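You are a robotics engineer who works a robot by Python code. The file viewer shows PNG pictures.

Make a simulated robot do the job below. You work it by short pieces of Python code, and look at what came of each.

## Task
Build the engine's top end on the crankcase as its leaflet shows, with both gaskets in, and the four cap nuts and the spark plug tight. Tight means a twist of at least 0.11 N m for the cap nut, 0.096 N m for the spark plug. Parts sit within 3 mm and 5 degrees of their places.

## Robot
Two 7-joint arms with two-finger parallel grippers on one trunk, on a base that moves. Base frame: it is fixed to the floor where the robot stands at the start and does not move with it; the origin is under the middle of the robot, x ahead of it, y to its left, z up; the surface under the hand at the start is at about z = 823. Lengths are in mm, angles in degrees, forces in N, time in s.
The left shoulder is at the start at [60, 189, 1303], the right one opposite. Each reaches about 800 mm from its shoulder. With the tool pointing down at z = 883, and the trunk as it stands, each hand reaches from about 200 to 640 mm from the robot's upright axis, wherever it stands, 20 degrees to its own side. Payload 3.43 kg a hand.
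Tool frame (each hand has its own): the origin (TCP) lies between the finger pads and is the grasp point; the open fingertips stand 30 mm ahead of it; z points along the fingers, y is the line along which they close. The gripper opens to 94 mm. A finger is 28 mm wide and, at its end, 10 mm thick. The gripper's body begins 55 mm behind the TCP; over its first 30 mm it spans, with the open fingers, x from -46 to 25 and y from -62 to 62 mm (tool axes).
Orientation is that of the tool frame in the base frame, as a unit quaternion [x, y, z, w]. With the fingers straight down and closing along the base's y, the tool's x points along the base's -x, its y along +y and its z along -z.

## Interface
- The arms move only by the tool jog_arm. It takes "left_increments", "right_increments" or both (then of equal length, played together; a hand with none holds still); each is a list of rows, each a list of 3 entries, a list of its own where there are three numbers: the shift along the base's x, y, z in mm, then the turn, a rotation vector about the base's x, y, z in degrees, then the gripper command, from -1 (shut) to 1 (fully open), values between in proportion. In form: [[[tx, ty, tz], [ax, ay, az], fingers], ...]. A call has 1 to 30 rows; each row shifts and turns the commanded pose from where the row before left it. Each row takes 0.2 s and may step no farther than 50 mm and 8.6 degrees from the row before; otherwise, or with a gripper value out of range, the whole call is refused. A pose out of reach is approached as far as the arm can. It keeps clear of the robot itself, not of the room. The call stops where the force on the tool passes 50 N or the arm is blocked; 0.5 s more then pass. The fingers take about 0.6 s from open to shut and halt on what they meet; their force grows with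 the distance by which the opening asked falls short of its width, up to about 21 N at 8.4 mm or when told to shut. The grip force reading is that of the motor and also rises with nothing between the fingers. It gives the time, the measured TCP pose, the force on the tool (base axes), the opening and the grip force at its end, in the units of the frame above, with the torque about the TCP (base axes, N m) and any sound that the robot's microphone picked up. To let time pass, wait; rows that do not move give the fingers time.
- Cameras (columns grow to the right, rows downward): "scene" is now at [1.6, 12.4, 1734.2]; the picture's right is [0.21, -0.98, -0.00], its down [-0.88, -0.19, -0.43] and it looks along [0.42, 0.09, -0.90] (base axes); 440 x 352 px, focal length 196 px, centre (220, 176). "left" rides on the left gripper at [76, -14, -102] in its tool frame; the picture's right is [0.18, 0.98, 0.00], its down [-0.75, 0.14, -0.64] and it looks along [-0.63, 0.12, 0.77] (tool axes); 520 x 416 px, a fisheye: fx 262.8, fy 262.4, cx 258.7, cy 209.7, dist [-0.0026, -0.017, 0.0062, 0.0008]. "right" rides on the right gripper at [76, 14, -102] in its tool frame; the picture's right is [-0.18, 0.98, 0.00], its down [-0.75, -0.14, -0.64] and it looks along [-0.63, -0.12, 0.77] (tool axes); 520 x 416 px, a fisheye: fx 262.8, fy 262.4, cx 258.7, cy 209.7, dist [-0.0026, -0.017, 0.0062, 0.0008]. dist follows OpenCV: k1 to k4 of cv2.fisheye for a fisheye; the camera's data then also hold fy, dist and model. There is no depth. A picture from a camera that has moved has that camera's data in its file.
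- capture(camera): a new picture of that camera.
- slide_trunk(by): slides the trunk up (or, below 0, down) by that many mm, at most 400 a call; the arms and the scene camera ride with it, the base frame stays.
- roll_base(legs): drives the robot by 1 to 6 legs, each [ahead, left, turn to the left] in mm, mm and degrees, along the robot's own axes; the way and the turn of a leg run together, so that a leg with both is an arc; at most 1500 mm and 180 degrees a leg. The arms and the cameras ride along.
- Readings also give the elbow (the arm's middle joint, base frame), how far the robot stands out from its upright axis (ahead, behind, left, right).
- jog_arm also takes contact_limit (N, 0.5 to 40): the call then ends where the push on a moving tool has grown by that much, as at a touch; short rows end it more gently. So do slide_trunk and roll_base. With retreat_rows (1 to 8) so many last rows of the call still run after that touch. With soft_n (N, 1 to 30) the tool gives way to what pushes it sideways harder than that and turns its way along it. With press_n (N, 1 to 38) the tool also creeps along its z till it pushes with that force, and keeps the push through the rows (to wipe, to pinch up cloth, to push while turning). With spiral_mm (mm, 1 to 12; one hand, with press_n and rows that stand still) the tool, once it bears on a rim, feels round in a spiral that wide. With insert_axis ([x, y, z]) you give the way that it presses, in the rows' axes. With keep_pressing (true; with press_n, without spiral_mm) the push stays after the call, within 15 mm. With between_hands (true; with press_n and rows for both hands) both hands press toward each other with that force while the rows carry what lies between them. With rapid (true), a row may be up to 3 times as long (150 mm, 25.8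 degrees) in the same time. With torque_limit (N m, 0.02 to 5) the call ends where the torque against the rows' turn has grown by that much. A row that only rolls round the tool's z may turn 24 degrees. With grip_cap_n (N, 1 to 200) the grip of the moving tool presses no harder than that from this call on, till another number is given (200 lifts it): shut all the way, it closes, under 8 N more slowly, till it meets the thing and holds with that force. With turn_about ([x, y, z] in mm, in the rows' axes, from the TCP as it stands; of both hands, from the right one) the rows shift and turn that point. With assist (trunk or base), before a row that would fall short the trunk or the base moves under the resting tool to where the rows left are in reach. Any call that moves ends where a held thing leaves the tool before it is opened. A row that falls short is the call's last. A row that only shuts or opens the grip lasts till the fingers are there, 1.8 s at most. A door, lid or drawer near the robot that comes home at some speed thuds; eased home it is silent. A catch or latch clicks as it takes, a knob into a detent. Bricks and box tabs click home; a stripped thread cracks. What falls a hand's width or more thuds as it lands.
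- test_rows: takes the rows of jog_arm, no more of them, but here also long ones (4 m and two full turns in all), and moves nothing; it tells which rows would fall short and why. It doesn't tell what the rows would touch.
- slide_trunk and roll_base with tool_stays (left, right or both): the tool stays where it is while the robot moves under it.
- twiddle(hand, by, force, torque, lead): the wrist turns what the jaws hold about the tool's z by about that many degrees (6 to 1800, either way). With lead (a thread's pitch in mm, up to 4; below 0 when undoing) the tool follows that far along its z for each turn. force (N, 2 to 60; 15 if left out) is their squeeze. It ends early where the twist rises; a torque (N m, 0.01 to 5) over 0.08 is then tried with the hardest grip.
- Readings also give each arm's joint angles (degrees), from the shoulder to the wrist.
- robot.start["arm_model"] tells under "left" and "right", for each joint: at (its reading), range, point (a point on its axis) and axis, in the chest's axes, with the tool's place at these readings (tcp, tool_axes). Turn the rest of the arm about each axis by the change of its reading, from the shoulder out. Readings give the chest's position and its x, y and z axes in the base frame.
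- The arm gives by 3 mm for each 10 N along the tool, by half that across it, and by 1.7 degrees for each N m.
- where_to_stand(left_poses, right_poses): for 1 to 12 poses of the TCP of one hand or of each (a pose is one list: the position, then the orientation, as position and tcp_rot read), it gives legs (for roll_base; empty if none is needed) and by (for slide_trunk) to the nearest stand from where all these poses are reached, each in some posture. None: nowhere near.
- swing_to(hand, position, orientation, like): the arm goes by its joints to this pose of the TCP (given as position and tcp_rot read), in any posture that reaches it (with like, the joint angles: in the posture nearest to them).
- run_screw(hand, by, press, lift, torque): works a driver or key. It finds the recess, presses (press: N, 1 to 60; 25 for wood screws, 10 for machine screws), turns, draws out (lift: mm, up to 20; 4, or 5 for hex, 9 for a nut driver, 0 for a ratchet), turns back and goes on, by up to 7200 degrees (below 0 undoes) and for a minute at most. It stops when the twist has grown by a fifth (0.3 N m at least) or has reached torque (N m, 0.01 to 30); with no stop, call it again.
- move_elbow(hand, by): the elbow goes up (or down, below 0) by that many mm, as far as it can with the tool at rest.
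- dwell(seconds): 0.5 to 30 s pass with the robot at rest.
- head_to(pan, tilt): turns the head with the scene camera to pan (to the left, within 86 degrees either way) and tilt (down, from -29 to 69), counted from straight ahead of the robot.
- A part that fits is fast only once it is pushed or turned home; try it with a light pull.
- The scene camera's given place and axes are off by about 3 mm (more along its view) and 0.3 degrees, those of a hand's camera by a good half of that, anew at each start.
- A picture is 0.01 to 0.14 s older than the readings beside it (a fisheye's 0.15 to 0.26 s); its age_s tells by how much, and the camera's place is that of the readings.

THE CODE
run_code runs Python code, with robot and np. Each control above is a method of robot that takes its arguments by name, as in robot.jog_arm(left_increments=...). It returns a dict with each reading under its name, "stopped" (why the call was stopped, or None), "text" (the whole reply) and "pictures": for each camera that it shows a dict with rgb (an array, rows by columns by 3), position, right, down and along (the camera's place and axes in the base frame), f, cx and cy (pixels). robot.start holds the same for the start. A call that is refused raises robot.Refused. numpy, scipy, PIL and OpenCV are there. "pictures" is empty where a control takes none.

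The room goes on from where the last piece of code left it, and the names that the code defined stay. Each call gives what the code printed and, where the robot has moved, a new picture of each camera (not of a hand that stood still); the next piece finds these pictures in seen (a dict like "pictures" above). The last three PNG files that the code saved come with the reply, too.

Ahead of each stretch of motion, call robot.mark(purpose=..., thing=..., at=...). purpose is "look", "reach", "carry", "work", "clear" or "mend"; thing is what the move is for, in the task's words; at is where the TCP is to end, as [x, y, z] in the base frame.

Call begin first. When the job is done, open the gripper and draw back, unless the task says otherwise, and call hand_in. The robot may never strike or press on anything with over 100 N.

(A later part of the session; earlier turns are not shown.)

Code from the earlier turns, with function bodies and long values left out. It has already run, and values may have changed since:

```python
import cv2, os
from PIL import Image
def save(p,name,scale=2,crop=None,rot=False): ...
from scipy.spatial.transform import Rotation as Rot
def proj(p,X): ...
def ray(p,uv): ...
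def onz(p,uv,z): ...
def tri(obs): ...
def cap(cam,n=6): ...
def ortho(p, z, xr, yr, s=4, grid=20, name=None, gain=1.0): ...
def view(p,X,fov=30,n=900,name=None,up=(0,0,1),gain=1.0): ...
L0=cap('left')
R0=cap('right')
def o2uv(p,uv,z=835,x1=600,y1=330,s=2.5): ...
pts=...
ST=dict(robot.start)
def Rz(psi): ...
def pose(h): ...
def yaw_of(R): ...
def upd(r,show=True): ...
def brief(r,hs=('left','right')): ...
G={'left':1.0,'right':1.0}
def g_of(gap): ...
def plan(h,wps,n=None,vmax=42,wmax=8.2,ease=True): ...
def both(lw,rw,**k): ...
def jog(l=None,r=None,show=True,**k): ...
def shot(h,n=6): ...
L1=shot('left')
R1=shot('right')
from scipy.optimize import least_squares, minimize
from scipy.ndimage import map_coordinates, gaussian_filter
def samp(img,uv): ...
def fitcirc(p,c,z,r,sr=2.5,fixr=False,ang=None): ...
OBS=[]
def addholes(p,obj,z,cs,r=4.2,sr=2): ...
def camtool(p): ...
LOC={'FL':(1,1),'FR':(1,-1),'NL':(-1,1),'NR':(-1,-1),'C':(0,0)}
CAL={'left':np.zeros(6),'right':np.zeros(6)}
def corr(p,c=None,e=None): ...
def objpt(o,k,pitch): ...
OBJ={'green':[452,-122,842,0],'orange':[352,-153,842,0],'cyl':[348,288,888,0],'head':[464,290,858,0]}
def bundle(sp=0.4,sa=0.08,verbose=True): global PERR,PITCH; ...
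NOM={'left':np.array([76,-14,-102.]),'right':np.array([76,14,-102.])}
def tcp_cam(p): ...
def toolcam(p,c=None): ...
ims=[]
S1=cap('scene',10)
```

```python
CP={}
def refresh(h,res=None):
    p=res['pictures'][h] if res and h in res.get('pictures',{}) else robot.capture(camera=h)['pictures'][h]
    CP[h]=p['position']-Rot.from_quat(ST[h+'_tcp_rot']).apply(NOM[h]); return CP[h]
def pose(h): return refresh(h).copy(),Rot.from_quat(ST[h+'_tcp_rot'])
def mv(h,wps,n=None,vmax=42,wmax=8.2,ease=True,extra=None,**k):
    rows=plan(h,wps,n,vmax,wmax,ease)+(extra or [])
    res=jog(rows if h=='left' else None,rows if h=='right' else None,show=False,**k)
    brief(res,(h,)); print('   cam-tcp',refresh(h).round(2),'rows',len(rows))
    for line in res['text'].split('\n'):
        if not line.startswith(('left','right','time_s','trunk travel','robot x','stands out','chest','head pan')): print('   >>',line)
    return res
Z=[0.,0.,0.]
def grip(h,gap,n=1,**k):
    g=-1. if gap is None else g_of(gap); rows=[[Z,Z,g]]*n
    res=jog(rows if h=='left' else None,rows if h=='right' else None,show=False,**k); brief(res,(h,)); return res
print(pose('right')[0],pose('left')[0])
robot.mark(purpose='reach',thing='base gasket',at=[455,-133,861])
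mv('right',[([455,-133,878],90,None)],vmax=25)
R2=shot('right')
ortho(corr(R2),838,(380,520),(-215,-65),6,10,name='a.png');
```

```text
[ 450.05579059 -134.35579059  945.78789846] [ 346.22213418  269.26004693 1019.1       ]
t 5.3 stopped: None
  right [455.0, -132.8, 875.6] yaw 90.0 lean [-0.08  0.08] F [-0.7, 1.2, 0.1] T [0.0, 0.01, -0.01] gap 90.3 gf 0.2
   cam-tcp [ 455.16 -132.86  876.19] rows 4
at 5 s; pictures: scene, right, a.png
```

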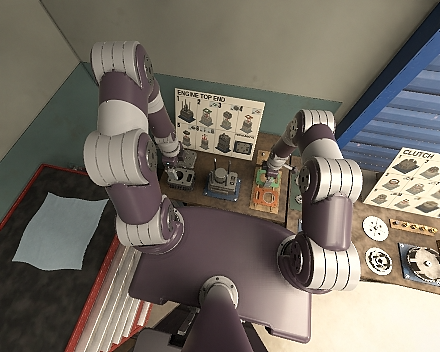

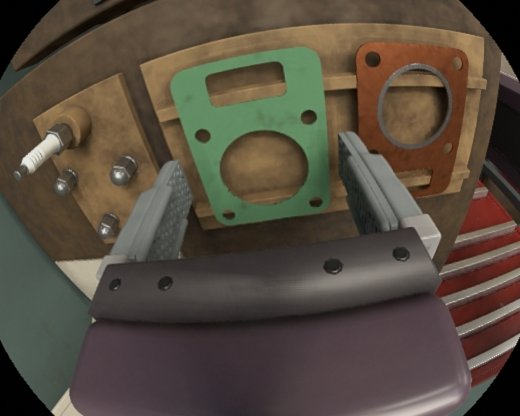

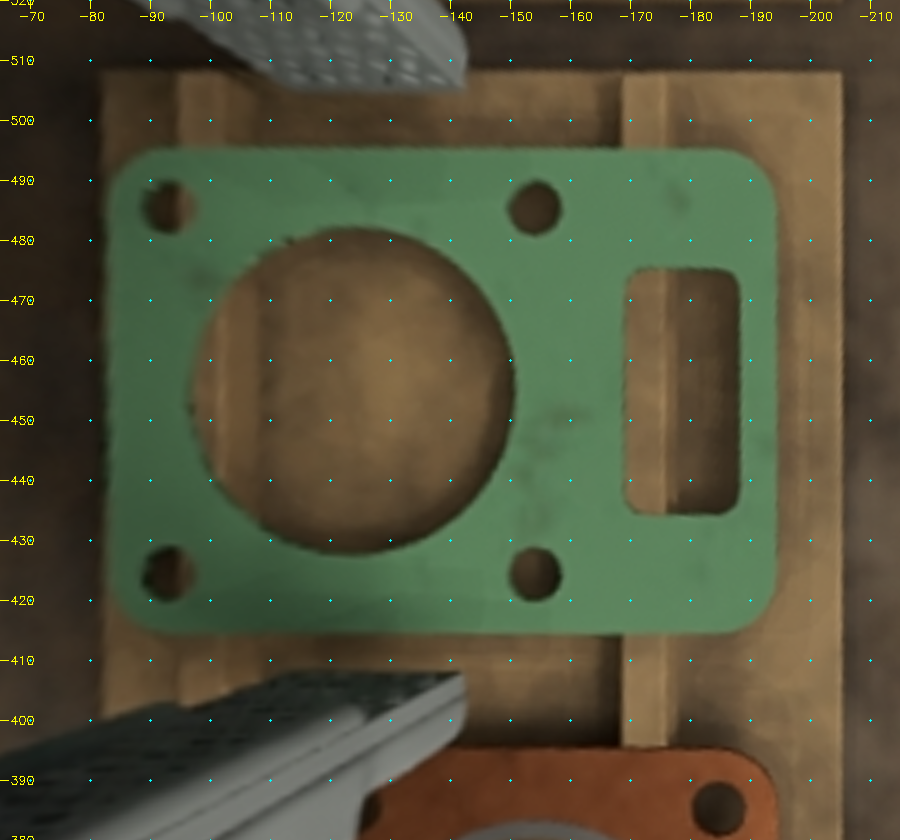

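```python
OBS[:]=[o for o in OBS if not(o[1]=='green' and o[2] in('FL','NL') and (o[0] is L0 or o[0] is R0))]
def addauto(p,obj,keys=('FL','FR','NL','NR'),r=4.5,sr=1.5,o=None):
    q=corr(p); o=OBJ[obj] if o is None else o
    for k in keys:
        c=objpt(o,k,PITCH); x,uv=fitcirc(q,c,c[2],r,sr); OBS.append((p,obj,k,uv)); print(obj,k,x.round(2),end=' | ')
    print()
addauto(R2,'green'); addauto(R2,'orange',('FR','NR'))
bundle(); bundle(1.0,0.1)
for p in (L0,L1,R0,R1,R2): print(*[np.round(a,3).tolist() for a in camtool(p)])
```

```text
green FL [485.5  -92.68   4.28] | green FR [ 485.37 -154.06    4.46] | green NL [424.37 -92.75   4.48] | green NR [ 424.28 -154.03    4.5 ] | 
orange FR [ 385.24 -184.77    4.59] | orange NR [ 324.46 -184.13    4.66] | 
cost 22.604025322358623 rms px 0.10887060997984542 pitch 61.87 0.17
left [-0.01  0.54 -1.19 -0.22 -0.09  0.13] [0.88 0.87 1.25 0.12 0.13 0.12]
right [-1.42 -1.1   1.19 -0.03  0.09  0.03] [0.84 0.76 1.24 0.1  0.12 0.12]
green [ 4.5499e+02 -1.2313e+02  8.3717e+02 -2.0000e-02] [0.61 0.58 1.4  0.15]
orange [ 3.5341e+02 -1.5405e+02  8.3686e+02 -2.1000e-01] [0.58 0.6  1.39 0.15]
cyl [3.5069e+02 2.9114e+02 8.8596e+02 5.2000e-01] [0.67 0.69 1.5  0.17]
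head [4.6987e+02 2.9404e+02 8.5401e+02 5.2000e-01] [0.74 0.77 1.6  0.2 ]
[[ 0.01  0.1  -0.17  0.01  0.    0.  ]
 [ 0.09 -0.11  0.1  -0.05 -0.03 -0.05]
 [-0.11  0.25 -1.49 -0.02  0.04 -0.03]
 [-0.07  0.01  0.25 -0.02 -0.02 -0.02]
 [ 0.07 -0.25  0.7  -0.03  0.01  0.08]]
cost 15.504157780880558 rms px 0.09529720852961858 pitch 61.81 0.21
left [-0.12  0.45 -1.13 -0.19 -0.1   0.13] [1.05 1.01 1.3  0.13 0.14 0.14]
right [-1.5  -0.99  1.13 -0.04  0.12  0.  ] [1.07 0.97 1.3  0.11 0.12 0.14]
green [ 4.5483e+02 -1.2311e+02  8.3716e+02  1.0000e-02] [0.88 0.87 1.64 0.16]
orange [ 3.5335e+02 -1.5402e+02  8.3681e+02 -2.1000e-01] [0.84 0.9  1.63 0.17]
cyl [3.5041e+02 2.9065e+02 8.8663e+02 5.2000e-01] [0.96 1.13 1.72 0.18]
head [4.6944e+02 2.9354e+02 8.5472e+02 5.1000e-01] [1.06 1.19 1.86 0.21]
[[-0.23  0.35 -0.31  0.02  0.   -0.  ]
 [ 0.31 -0.36  0.36 -0.05 -0.02 -0.06]
 [-0.05  0.46 -1.93 -0.02  0.05 -0.03]
 [-0.14 -0.28  0.84 -0.03 -0.02 -0.03]
 [ 0.11 -0.16  0.59 -0.03  0.01  0.09]]
[77.505, -14.7, -102.445] [[0.185, 0.983, 0.0], [-0.753, 0.142, -0.643], [-0.632, 0.119, 0.766]]
[75.959, -13.678, -101.7] [[0.184, 0.983, 0.002], [-0.752, 0.143, -0.644], [-0.633, 0.117, 0.765]]
[76.629, 13.747, -100.747] [[-0.181, 0.984, -0.002], [-0.753, -0.14, -0.642], [-0.632, -0.114, 0.766]]
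[75.853, 14.247, -103.787] [[-0.184, 0.983, 0.001], [-0.754, -0.14, -0.642], [-0.631, -0.119, 0.767]]
[76.055, 13.845, -102.588] [[-0.185, 0.983, 0.001], [-0.754, -0.141, -0.642], [-0.631, -0.12, 0.767]]
at 5 s; pictures: none, as the robot has not moved
```

```python
def pose(h): return (refresh(h)+np.array(ST[h+'_position']))/2,Rot.from_quat(ST[h+'_tcp_rot'])
def tcp_cam(p): return (p['position']-p['R'].apply(NOM[p['hand']])+p['tcp'])/2
def corr(p,c=None,e=None):
    c=CAL[p['hand']] if c is None else c
    R=p['R']; q=dict(p); dR=Rot.from_rotvec(R.apply(np.radians(c[3:])))
    q['position']=tcp_cam(p)+R.apply(NOM[p['hand']]+c[:3])
    if e is not None:
        q['position']=q['position']+e[:3]; dR=Rot.from_rotvec(np.radians(e[3:]))*dR
    for k in('right','down','along'): q[k]=dR.apply(p[k])
    return q
bundle(0.6,0.08)
res=mv('right',[([455,-133,860.5],90,None)],n=3,contact_limit=5)
if not res['stopped']:
    res=grip('right',None,grip_cap_n=10); print(res['text'])
R3=shot('right'); save(R3,'a.png',3,(80,20,440,280))
```

```text
cost 16.790375737360588 rms px 0.09908762888445466 pitch 61.92 0.18
left [ 0.45  0.7  -1.3  -0.21 -0.08  0.12] [0.94 0.92 1.28 0.12 0.13 0.13]
right [-1.54 -1.39  1.31 -0.03  0.12  0.01] [0.92 0.84 1.28 0.1  0.12 0.12]
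green [ 455.33 -123.    836.47   -0.  ] [0.69 0.66 1.47 0.15]
orange [ 3.5367e+02 -1.5396e+02  8.3611e+02 -2.1000e-01] [0.66 0.68 1.46 0.16]
cyl [3.5068e+02 2.9151e+02 8.8604e+02 5.3000e-01] [0.76 0.82 1.57 0.17]
head [4.6994e+02 2.9443e+02 8.5404e+02 5.2000e-01] [0.83 0.88 1.68 0.2 ]
[[-0.13  0.14 -0.13  0.01  0.    0.  ]
 [ 0.13 -0.17  0.1  -0.04 -0.01 -0.05]
 [-0.16  0.38 -1.12 -0.01  0.05 -0.03]
 [-0.03 -0.06  0.34 -0.02 -0.02 -0.02]
 [ 0.2  -0.28  0.59 -0.02  0.    0.08]]
t 6.4 stopped: None
  right [456.4, -132.1, 860.7] yaw 90.0 lean [-0.08  0.08] F [0.6, 0.0, 0.3] T [0.0, 0.03, -0.02] gap 90.3 gf 0.0
   cam-tcp [ 455.76 -133.26  861.69] rows 3
t 7.5 stopped: None
  right [455.5, -133.3, 862.0] yaw 90.0 lean [ 0.08 -0.08] F [0.2, 0.8, 0.1] T [0.0, 0.0, 0.01] gap 81.5 gf 10.1
time_s: 7.5
left_position: [346.1, 269.4, 1019.3]
left_tcp_rot: [0.706, 0.709, -0.001, 0.0]
left_wrist_force: [0.7, -0.4, 0.1]
left_mean force: [0.0, 0.02, -0.06]
left_ft_torque: [0.04, -0.01, 0.0]
left_finger_gap: 93.9
left_finger_force: 0.0
left_joint angles: [15.7, 27.8, 33.1, 112.4, 1.3, 6.6, -106.8]
left_elbow: [280.5, 250.8, 1490.4]
right_position: [455.5, -133.3, 862.0]
right_tcp_rot: [-0.707, 0.707, -0.001, 0.0]
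right_wrist_force: [0.2, 0.8, 0.1]
right_mean force: [0.05, 0.15, 0.3]
right_ft_torque: [0.0, 0.0, 0.01]
right_finger_gap: 81.5
right_finger_force: 10.1
right_joint angles: [-8.1, 67.4, 24.7, 75.4, 0.0, 12.3, -81.9]
right_elbow: [363.1, -146.2, 1325.1]
right joints allow a turn about the tool's z of: [250.0, -90.0]
trunk travel left (down, up): [-875.0, 115.0]
robot x, y, heading: [-4.3, -0.4, 0.1]
stands out: [511.0, 230.0, 373.0, 262.0]
chest position: [2.0, 1.5, 1302.3]
chest axes: [[1.0, 0.0, -0.002], [0.0, 1.0, -0.0005], [0.002, 0.0005, 1.0]]
head pan, tilt: [12.3, 64.4]
at 7 s; pictures: scene, right, a.png
```

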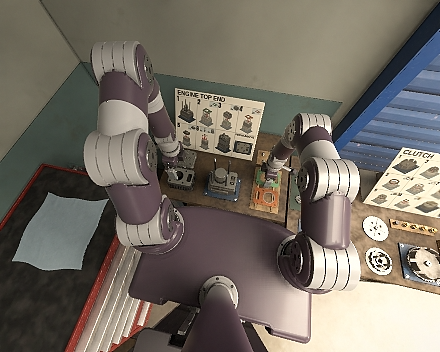

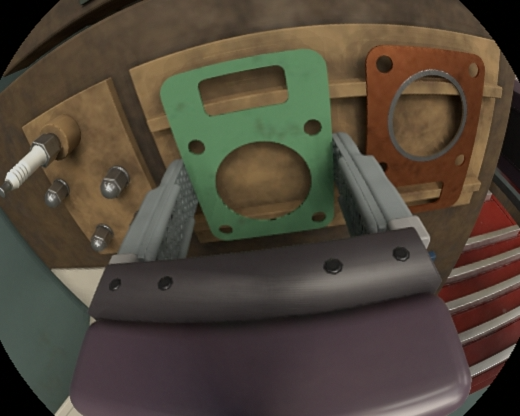

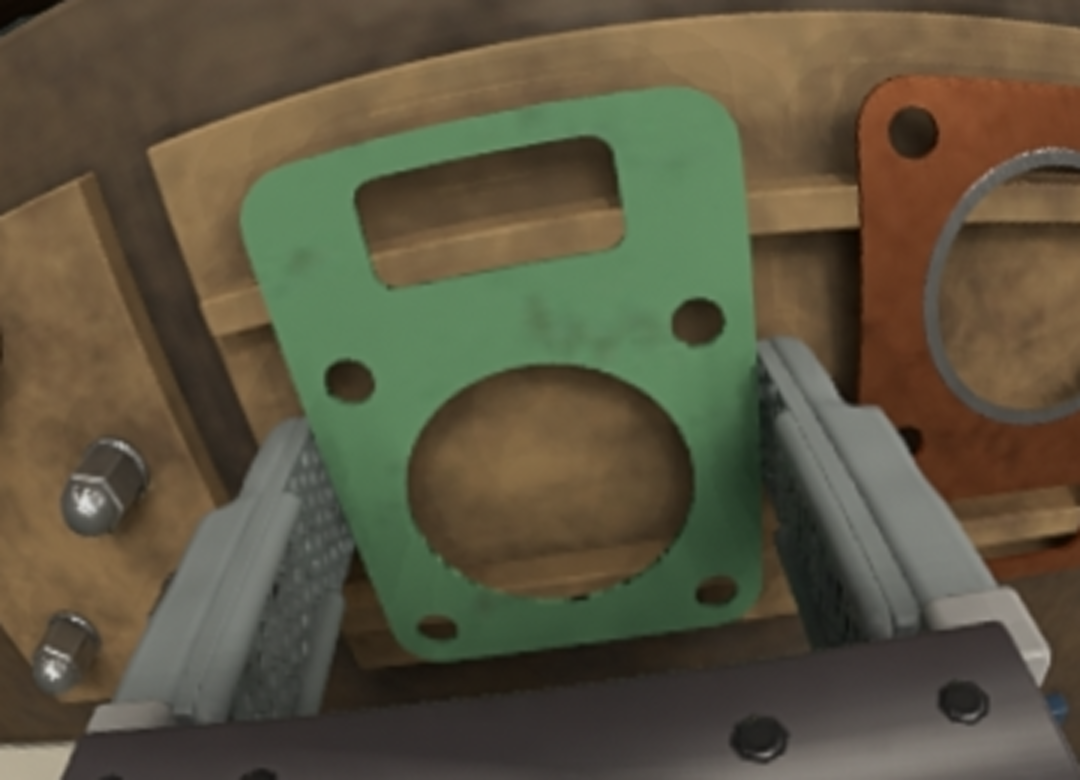

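```python
for k in ('studtop FR','studtop NR','studbase FR','studbase NR','studbase NL','piston','cyl hole FR'):
    a,b=pts[k]; X,e=tri([(corr(L0),o2uv(L0,a)),(corr(R0),o2uv(R0,b))]); print(k,X.round(1))
def fitsq(q,uvs,x0,tilt=False):
    def P(x,k):
        l=np.r_[np.array(LOC[k])*PITCH/2,0]
        R=Rot.from_euler('z',x[3],degrees=True)
        if tilt: R=Rot.from_rotvec(np.radians([x[4],x[5],0]))*R
        return x[:3]+R.apply(l)
    f=lambda x:np.concatenate([proj(q,P(x,k))-uv for k,uv in uvs.items()])
    s=least_squares(f,np.r_[x0[:4],0,0] if tilt else np.array(x0[:4],float)); return s.x,np.abs(s.fun).max()
def holes(p,o,keys=('FL','FR','NL','NR'),r=4.5,sr=1.5):
    q=corr(p); out={}
    for k in keys:
        c=objpt(o,k,PITCH); x,uv=fitcirc(q,c,c[2],r,sr); out[k]=uv; print(k,x.round(2),end=' | ')
    print(); return out
uvG=holes(R3,OBJ['green']); x,e=fitsq(corr(R3),uvG,OBJ['green']); print(x,e,x[:3]-tcp_cam(R3)); print(fitsq(corr(R3),uvG,OBJ['green'],True))
offG=x[:3]-tcp_cam(R3)
robot.mark(purpose='carry',thing='base gasket',at=[364,74,1072])
mv('right',[([453,-131,915],90,None),([425,-85,1035],90,None),([388,5,1080],90,None),([364,74,1074],90,None)],vmax=36)
R4=shot('right'); save(R4,'a.png',3,(80,20,440,280))
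```

```text
studtop FR [ 396.6   55.7 1035.6]
studtop NR [ 334.4   56.2 1035. ]
studbase FR [395.1  55.9 924.7]
studbase NR [333.7  56.  924.7]
studbase NL [333.8 116.9 925.7]
piston [366.   86.8 979.8]
cyl hole FR [380.9 259.8 888.1]
FL [487.81 -90.62   4.27] | FR [ 487.94 -153.      4.65] | NL [425.4  -90.26   4.65] | NR [ 425.24 -153.05    4.65] | 
[ 4.56457117e+02 -1.22658711e+02  8.37846619e+02 -5.13726648e-02] 0.20180987621367308 [  0.88494982  10.31345563 -24.50963539]
(array([ 4.56466618e+02, -1.22702663e+02,  8.37918762e+02,  3.81880760e-03,
       -1.04061203e-01,  2.18897843e-01]), np.float64(0.15439427508486858))
t 10.0 stopped: None
  right [365.0, 75.0, 1070.5] yaw 90.0 lean [ 0.   -0.16] F [-0.2, -0.5, 0.0] T [0.01, 0.02, 0.0] gap 81.5 gf 9.7
   cam-tcp [ 363.1    75.11 1072.99] rows 11
at 10 s; pictures: scene, right, a.png
```

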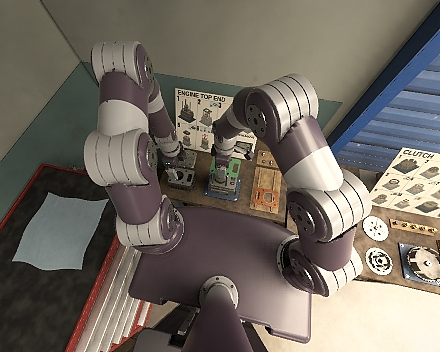

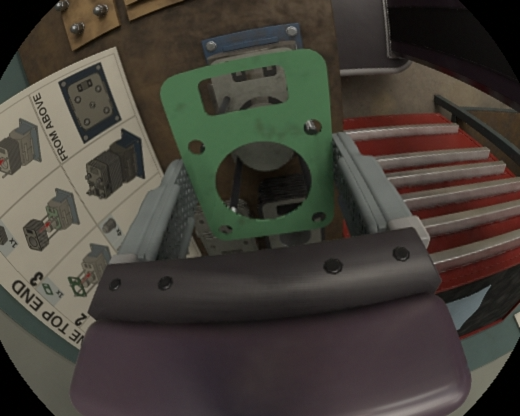

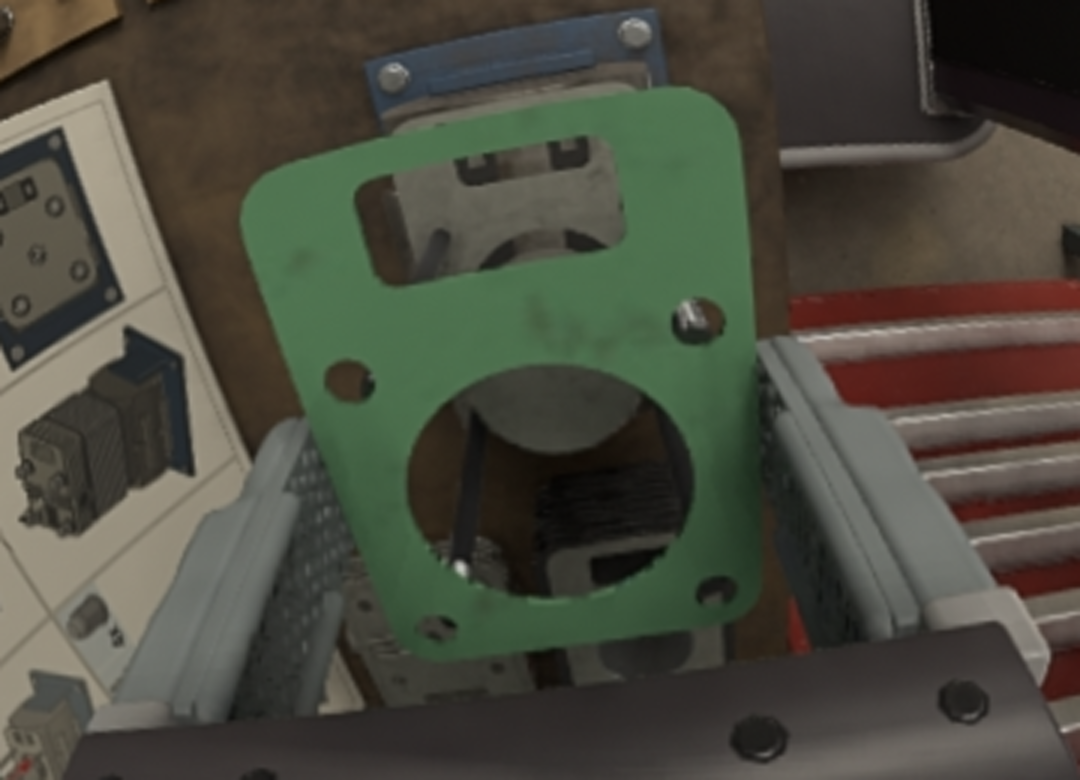

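```python
CK=np.array([365.,86.7,1035.,0.]); DECK=925.
def circ(c,z,r,n=40):
    t=np.linspace(0,2*np.pi,n); return np.stack([c[0]+r*np.cos(t),c[1]+r*np.sin(t),np.full(n,z)],-1)
def overlay(q,curves,crop,s,name=None,gain=1.0):
    im=cv2.resize(q['rgb'][crop[1]:crop[3],crop[0]:crop[2]],None,fx=s,fy=s,interpolation=cv2.INTER_CUBIC)
    im=np.clip(im*float(gain),0,255).astype(np.uint8)
    for C,col in curves:
        uv=(proj(q,C)-crop[:2]+.5)*s-.5
        cv2.polylines(im,[np.round(uv*16).astype(np.int32)],False,col,1,cv2.LINE_AA,4)
    if name: Image.fromarray(im).save(name)
    return im
def studcurves(q,ck=None,z0=None,r=3):
    ck=CK if ck is None else ck; out=[]; z0=DECK if z0 is None else z0
    for k in('FL','FR','NL','NR'):
        c=objpt(ck,k,PITCH); out.append((circ(c,ck[2],r),(255,0,0))); out.append((circ(c,z0,r),(255,0,0)))
        d=c[:2]-q['position'][:2]; n=np.array([-d[1],d[0]])/np.linalg.norm(d)
        for sg in(1,-1): out.append((np.array([[*(c[:2]+sg*r*n),z] for z in np.linspace(z0,ck[2],12)]),(255,255,0)))
    return out
def ckcurves(q): return studcurves(q)+[(circ(CK,980,24),(0,255,255)),(circ(CK,DECK,26),(0,255,255))]
overlay(corr(R4),ckcurves(corr(R4)),(180,50,340,250),6,'a.png',1.5)
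overlay(corr(L0),ckcurves(corr(L0)),(190,55,310,185),8,'b.png',1.3)
overlay(corr(R0),ckcurves(corr(R0)),(400,45,520,135),9,'c.png',1.8);
```

```text
at 10 s; pictures: a.png, b.png, c.png
```

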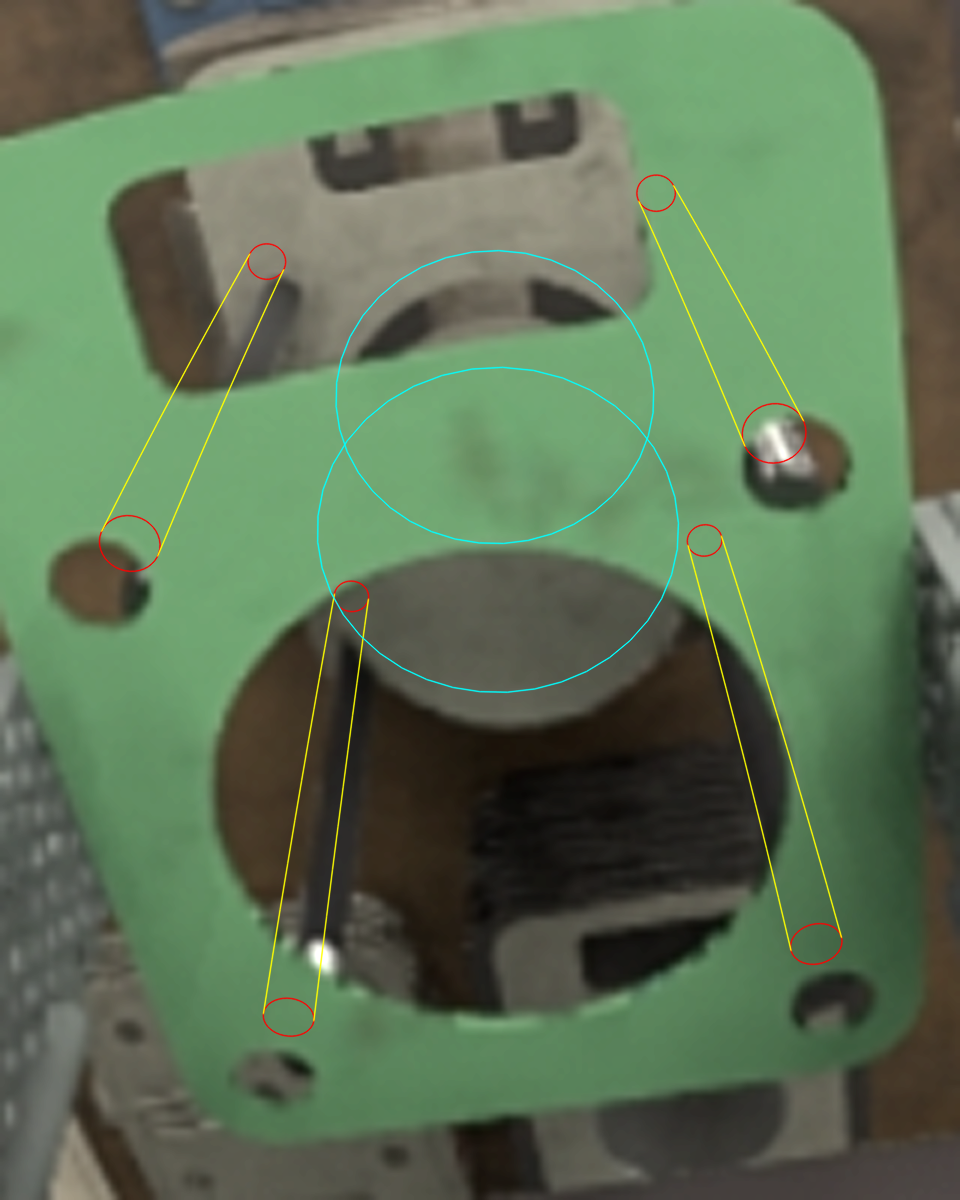

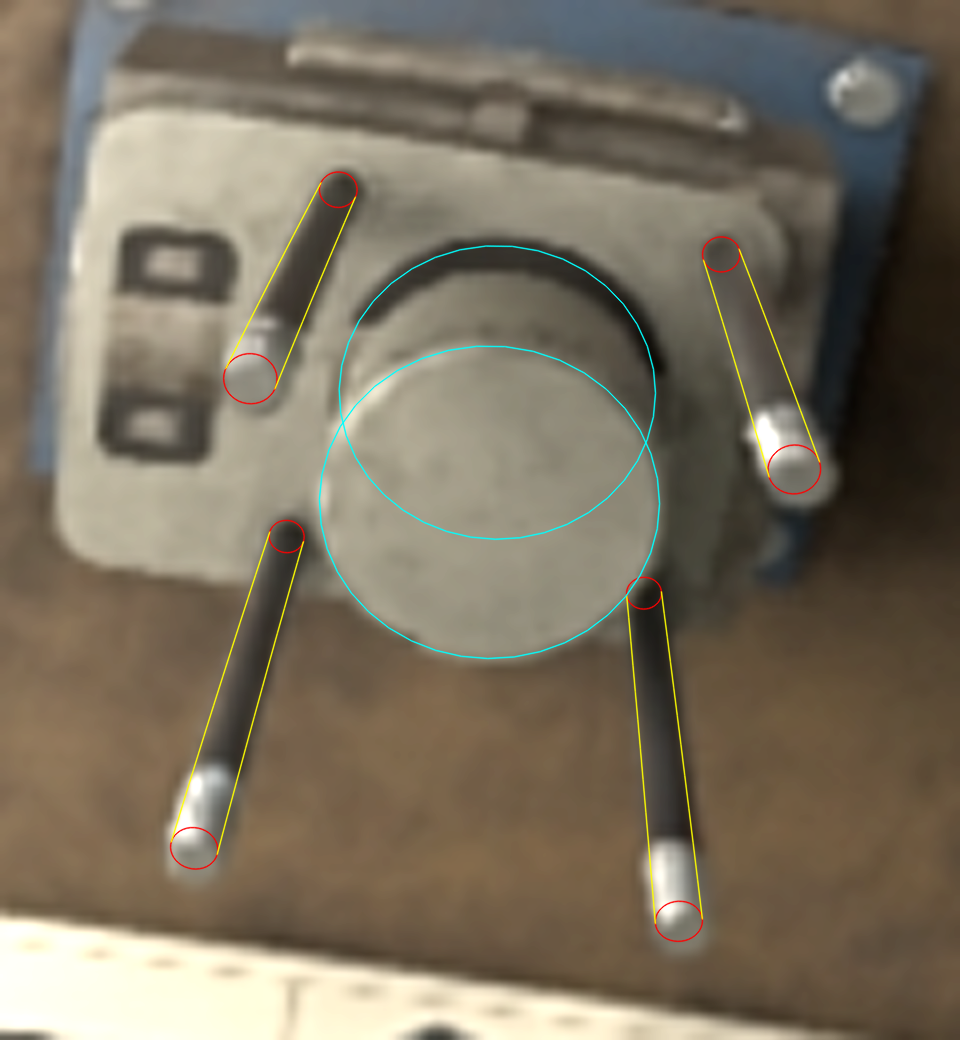

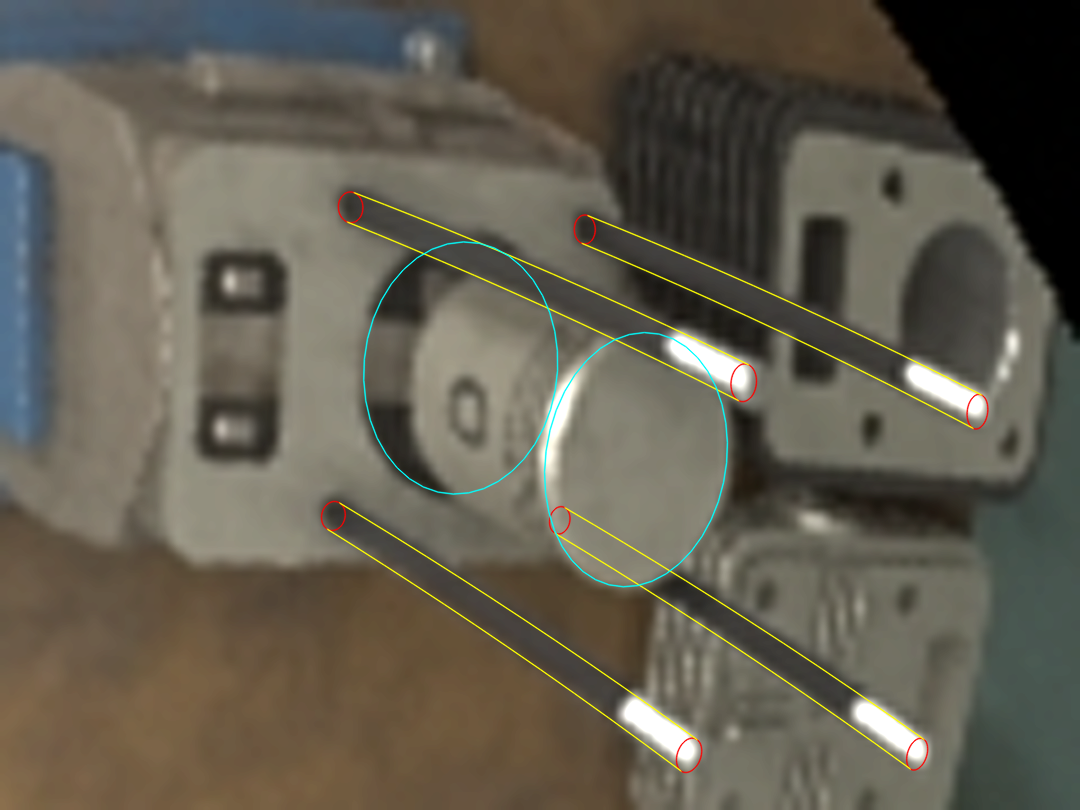

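```python
r_=robot.capture(camera='right'); print({k:v for k,v in r_.items() if k!='pictures'}, r_['pictures']['right']['age_s'], r_['pictures']['right']['position'],R4['position'],R4['age_s'])
R4b=shot('right')
overlay(corr(R4b),ckcurves(corr(R4b)),(180,50,340,250),6,'a.png',1.5);
print(np.abs(R4b['rgb'].astype(float)-R4['rgb']).mean(), np.abs(seen['right']['rgb'].astype(float)-R4['rgb']).mean())
```

```text
{'stopped': None, 'text': 'taken', 'taken': ''} 0.253 [ 3.4910e+02 -6.0000e-01  1.1752e+03] [ 3.4910e+02 -6.0000e-01  1.1752e+03] 0.253
2.0999414447731755 6.1680627465483235
at 10 s; pictures: a.png
```

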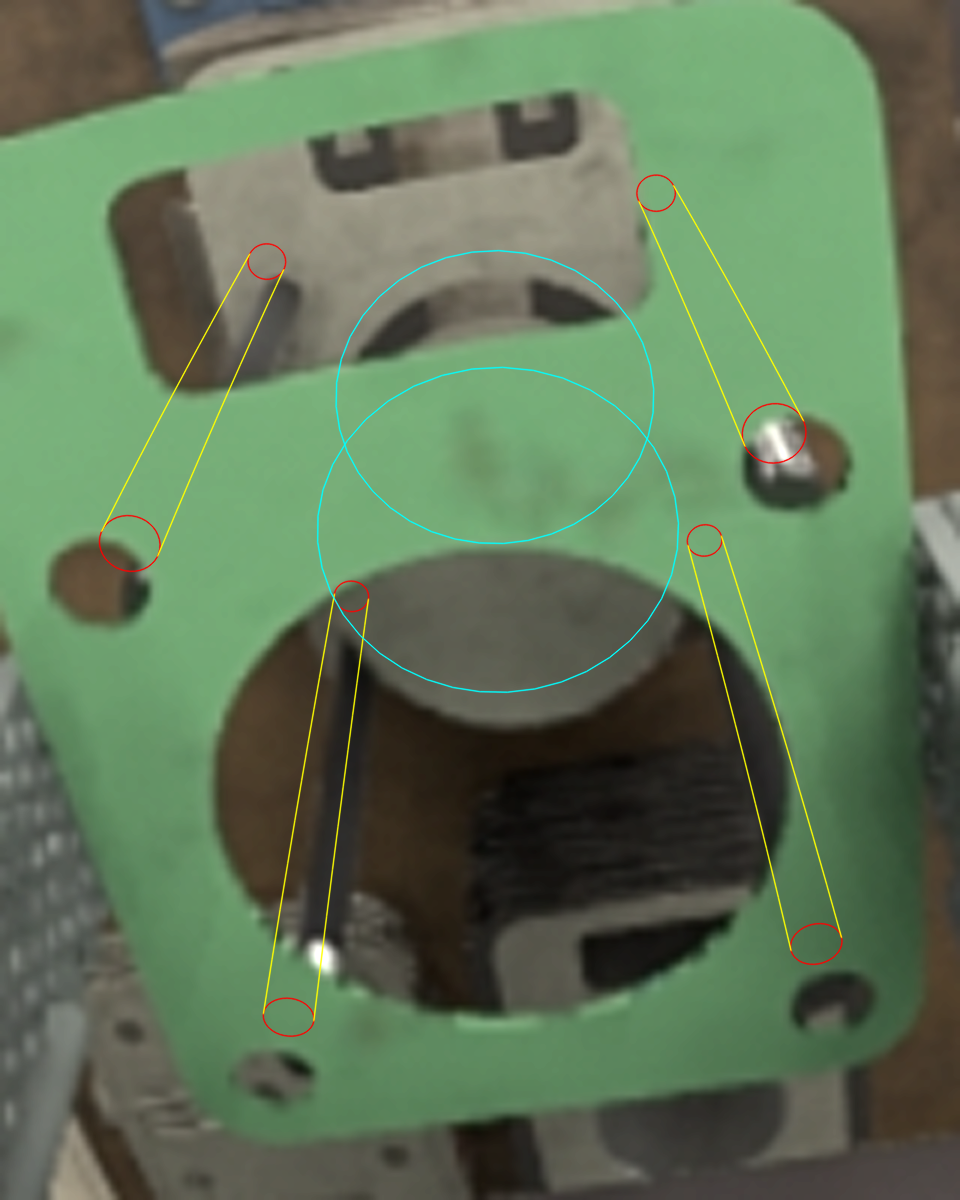

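```python
def rest(t=0.5,h=None):
    r=upd(robot.dwell(seconds=t),False); 
    if h: brief(r,(h,)); print('   cam-tcp',refresh(h).round(2), 'meanF',r.get(h+'_mean force'))
    return r
rest(.5,'right')
R4b=shot('right')
overlay(corr(R4b),ckcurves(corr(R4b)),(180,50,340,250),6,'a.png',1.5);
```

```text
t 10.5 stopped: None
  right [364.9, 75.0, 1070.4] yaw 90.0 lean [ 0.08 -0.08] F [0.7, -0.4, -0.3] T [0.0, 0.01, 0.01] gap 81.5 gf 10.3
   cam-tcp [ 363.14   75.16 1072.91] meanF [-0.14, -0.12, 0.25]
at 11 s; pictures: scene, a.png
```

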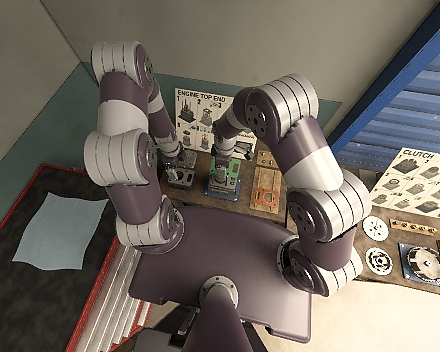

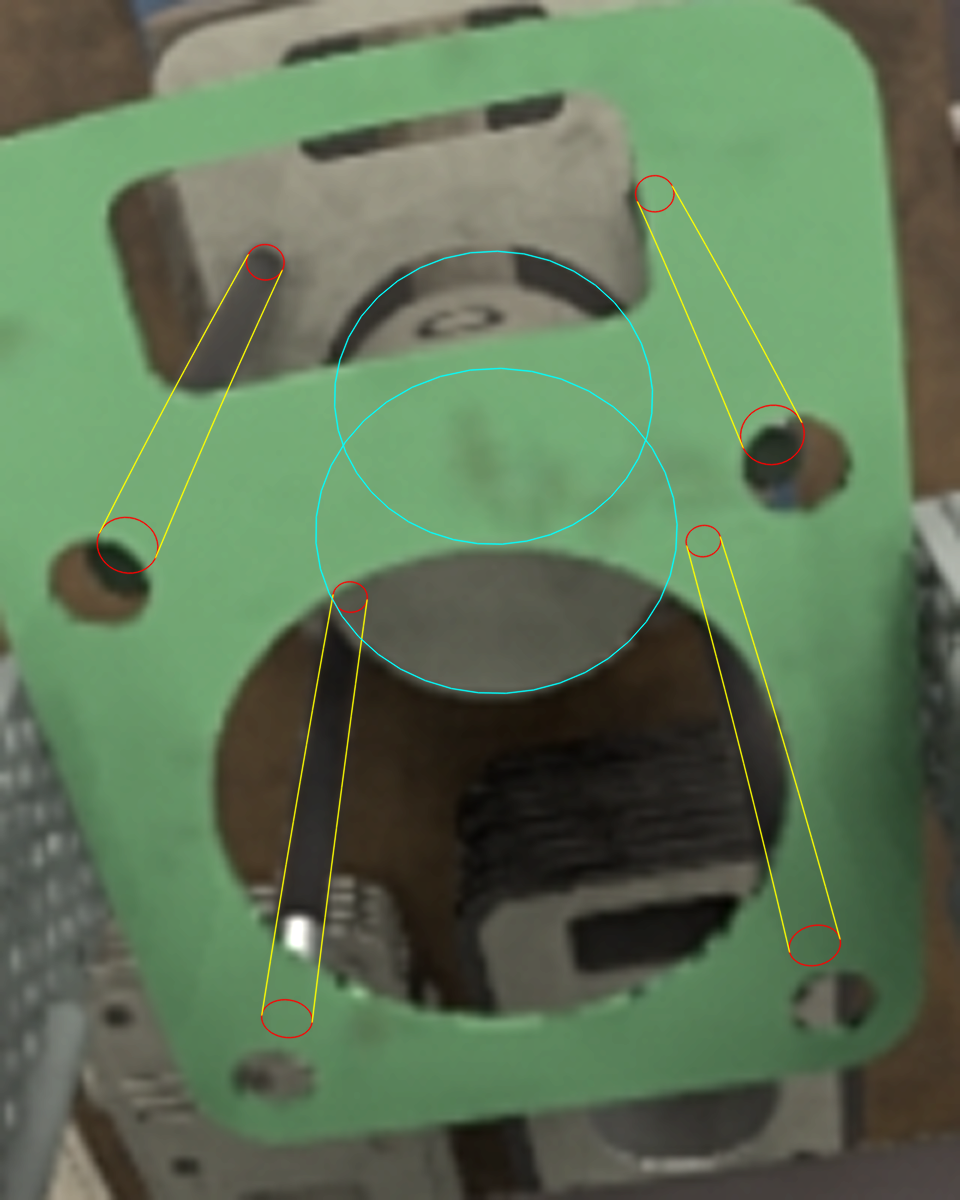

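```python
L1b=shot('left')
OBS[:]=[o for o in OBS if not any(o[0] is q for q in (L1,R1,R2))]
addauto(L1b,'cyl',sr=3); addauto(L1b,'head',('FL','FR','NL','NR','C'),sr=3); addauto(R3,'orange',('FR','NR'),sr=3)
# stud tips and bases as extra objects
def pix(crop,s,u,v): return np.array([crop[0]+(u+.5)/s-.5,crop[1]+(v+.5)/s-.5])
OBJ['tip']=CK.copy(); OBJ['base']=np.r_[CK[:2],DECK,0]
cl,cr,c4=(190,55),(400,45),(180,50)
for k,uv in {'NR':(251,384),'NL':(801,478),'FR':(194,855),'FL':(681,929)}.items(): OBS.append((L0,'tip',k,pix(cl,8,*uv)))
for k,uv in {'NR':(339,190),'NL':(721,255),'FR':(286,537)}.items(): OBS.append((L0,'base',k,pix(cl,8,*uv)))
for k,uv in {'NR':(351,207),'NL':(585,229),'FR':(334,515)}.items(): OBS.append((R0,'base',k,pix(cr,9,*uv)))
OBS.append((R4b,'base','FR',pix(c4,6,263,266))); OBS.append((R4b,'tip','NR',pix(c4,6,773,450)))
bundle(0.6,0.08)
q=corr(R4b,e=PERR[id(R4b)]); uvG4=holes(R4b,np.r_[tcp_cam(R4b)+offG,0],keys=('FR','NR','FL','NL'))
print({k:(uvG4[k]-uvG[k]).round(2) for k in uvG})
print(fitsq(q,uvG,np.r_[tcp_cam(R4b)+offG,0]))
```

```text
cyl FL [383.29 323.03   4.53] | cyl FR [383.82 260.95   4.36] | cyl NL [321.18 322.5    4.58] | cyl NR [321.57 260.45   4.39] | 
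head FL [503.24 325.94   4.41] | head FR [503.62 263.79   4.27] | head NL [440.86 325.23   4.51] | head NR [441.34 263.12   4.43] | head C [472.18 294.51   5.29] | 
orange FR [ 384.48 -184.3     4.75] | orange NR [ 322.14 -184.24    4.22] | 
cost 8.321626551320477 rms px 0.06866859688057536 pitch 61.9 0.17
left [ 0.02 -0.15 -1.02 -0.24 -0.13  0.15] [0.81 0.78 1.23 0.11 0.12 0.12]
right [-0.58 -1.1   1.02  0.05 -0.    0.13] [0.8  0.71 1.23 0.1  0.12 0.12]
green [ 455.6  -122.96  836.82    0.  ] [0.8  0.68 1.54 0.4 ]
orange [ 3.5406e+02 -1.5391e+02  8.3684e+02 -1.7000e-01] [0.66 0.64 1.39 0.16]
cyl [3.5137e+02 2.9097e+02 8.8671e+02 4.5000e-01] [0.71 0.76 1.5  0.17]
head [4.7057e+02 2.9365e+02 8.5514e+02 4.7000e-01] [0.81 0.84 1.6  0.2 ]
tip [ 3.65470e+02  8.67100e+01  1.03693e+03 -2.50000e-01] [0.57 0.54 1.36 0.18]
base [ 3.6572e+02  8.6610e+01  9.2506e+02 -4.0000e-02] [0.55 0.53 1.43 0.21]
[[-0.2   0.17  0.17  0.05  0.   -0.01]
 [ 0.15  0.08  0.04 -0.   -0.03 -0.  ]
 [-0.2  -0.2  -0.01 -0.03  0.02 -0.02]
 [ 0.17  0.04 -0.18  0.   -0.01 -0.01]
 [ 0.08 -0.09 -0.02 -0.03  0.01 -0.01]]
FR [395.8   53.34   4.51] | NR [333.65  53.52   4.6 ] | FL [396.   115.35   4.43] | NL [333.17 115.67   4.13] | 
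{'FL': array([-0.28,  0.15]), 'FR': array([ 0.03, -0.21]), 'NL': array([ 1.16, -0.13]), 'NR': array([0.13, 0.11])}
(array([ 3.64881112e+02,  8.41432836e+01,  1.04732106e+03, -1.18694675e-01]), np.float64(0.21211850427113177))
at 11 s; pictures: none, as the robot has not moved
```

```python
CK=np.array([365.55,86.7,1037.,-0.1]); DECK=925.
print(onz(q,pix(c4,6,263,266),DECK),objpt(CK,'FR',PITCH)); print(onz(q,pix(c4,6,773,450),1037),objpt(CK,'NR',PITCH))
x,_=fitsq(q,uvG,np.r_[tcp_cam(R4b)+offG,0]); print({k:objpt(x,k,PITCH).round(2) for k in uvG})
def ckcurves(q): return studcurves(q)+[(circ(CK,981,24),(0,255,255)),(circ(CK,DECK,26.5),(0,255,255))]
overlay(q,ckcurves(q)+[(circ(objpt(x,k,PITCH),x[2],4.6),(255,0,255)) for k in uvG],(180,50,340,250),6,'a.png',1.5);
```

```text
[396.68186637  55.7380596  925.        ] [ 396.44611784   55.69584569 1037.        ]
[ 334.37577562   55.84325396 1037.        ] [ 334.54584569   55.80388216 1037.        ]
{'FL': array([ 395.9 ,  115.03, 1047.32]), 'FR': array([ 395.77,   53.13, 1047.32]), 'NL': array([ 334.  ,  115.16, 1047.32]), 'NR': array([ 333.87,   53.26, 1047.32])}
at 11 s; pictures: a.png
```

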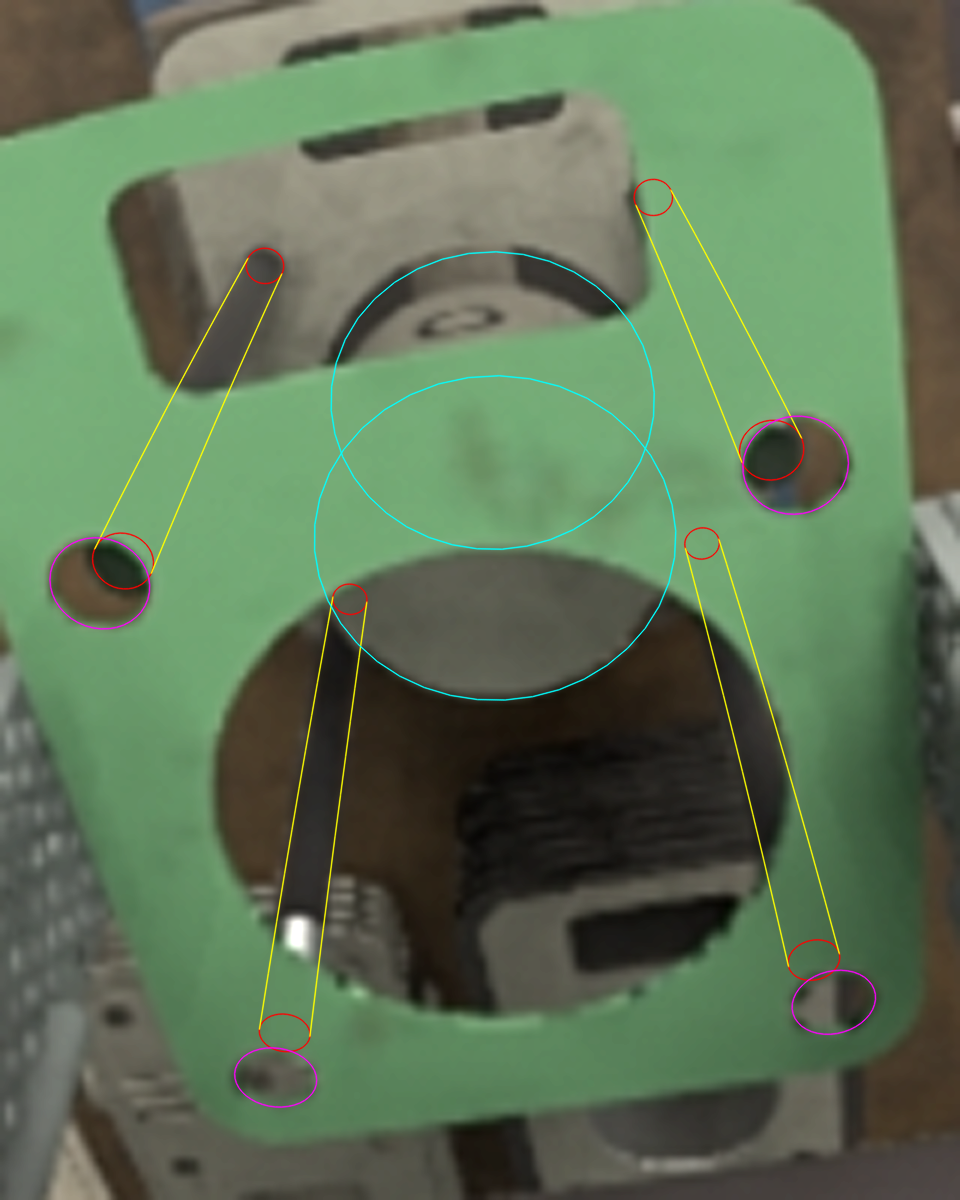

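```python
def rel(h,steps,still=2,**k):
    rows=[]
    for s in steps:
        s=list(map(float,s)); rows.append([s[:3],[0.,0.,s[3] if len(s)>3 else 0.],s[4] if len(s)>4 else (rows[-1][2] if rows else G[h])])
    rows+=[[Z,Z,rows[-1][2]]]*still
    res=jog(rows if h=='left' else None,rows if h=='right' else None,show=False,**k)
    brief(res,(h,)); print('   cam-tcp',refresh(h).round(2),'meanF',res.get(h+'_mean force')); extra_lines(res); return res
def extra_lines(res):
    for line in res['text'].split('\n'):
        if not line.startswith(('left_','right_','left joints','right joints','time_s','trunk travel','robot x','stands out','chest','head pan')): print('   >>',line)
robot.mark(purpose='carry',thing='base gasket',at=[365,77.5,1052])
rel('right',[(.7,2.6,-3),(0,0,-4),(0,0,-4),(0,0,-4),(0,0,-4)],contact_limit=2)
R5=shot('right'); q=corr(R5)
overlay(q,studcurves(q),(180,50,340,270),5,'a.png',1.5);
```

```text
t 12.4 stopped: None
  right [364.4, 77.5, 1053.7] yaw 90.0 lean [ 0.08 -0.08] F [-0.5, 0.4, 0.5] T [0.02, 0.01, -0.02] gap 81.5 gf 10.3
   cam-tcp [ 363.34   78.56 1053.71] meanF [0.15, 0.12, -0.34]
at 12 s; pictures: scene, right, a.png
```

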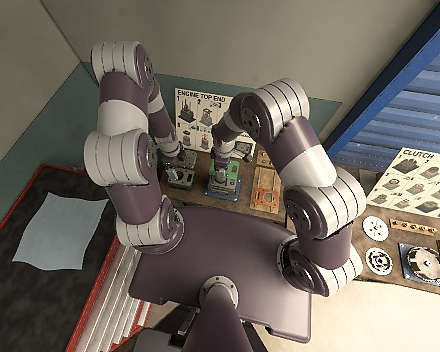

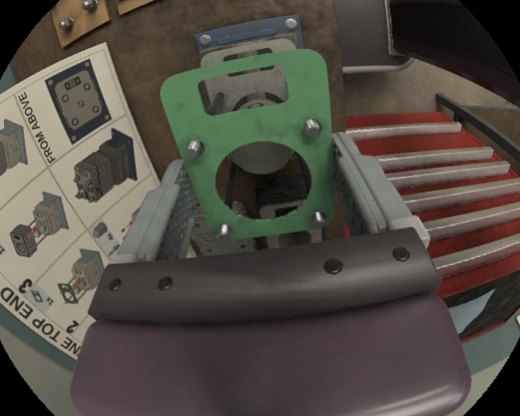

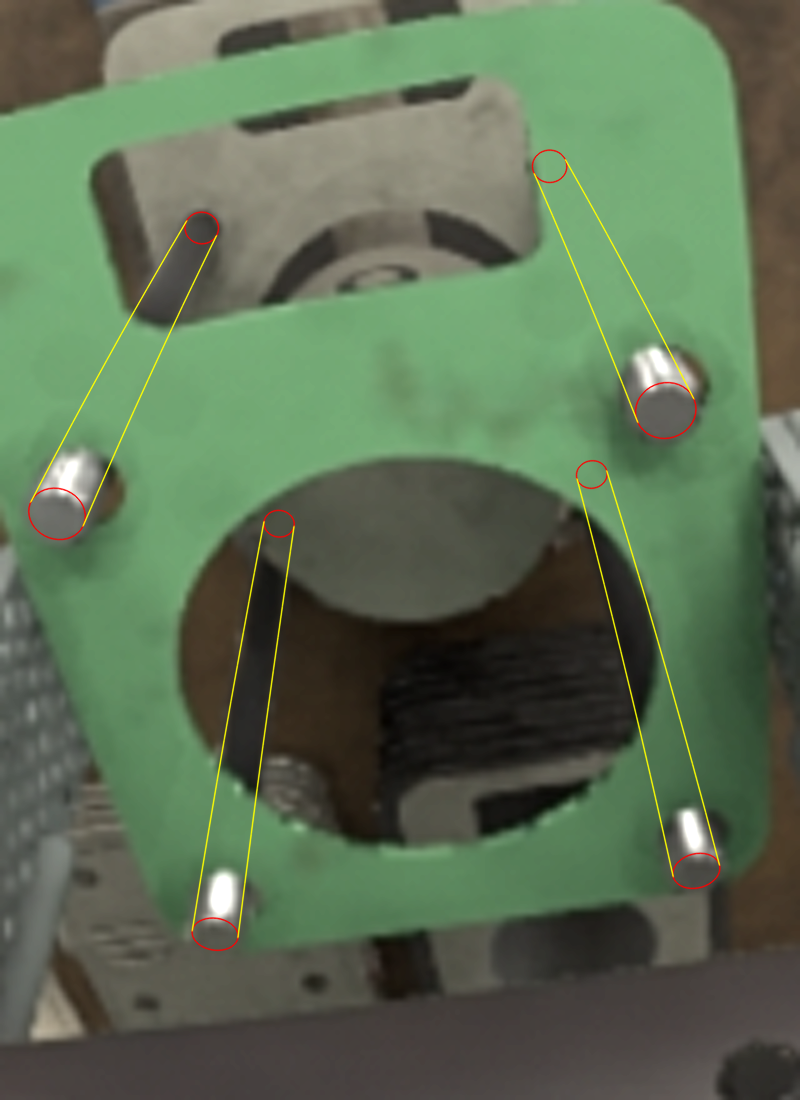

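```python
for k,uv in {'FR':(57,514),'NR':(666,411),'FL':(215,934),'NL':(696,871)}.items(): OBS.append((R5,'tip',k,pix(c4,5,*uv)))
robot.mark(purpose='carry',thing='base gasket',at=[365,78,985])
rel('right',[(1.0,0,-5)]+[(0,0,-16)]*4,contact_limit=3)
R6=shot('right'); save(R6,'a.png',3,(80,20,440,300))
```

```text
t 15.7 stopped: None
  right [365.0, 77.2, 984.9] yaw 90.0 lean [ 0.08 -0.08] F [-0.6, 0.3, 0.0] T [-0.04, 0.0, -0.02] gap 81.5 gf 9.9
   cam-tcp [364.04  76.46 985.51] meanF [0.3, -0.08, -0.43]
at 16 s; pictures: scene, right, a.png
```

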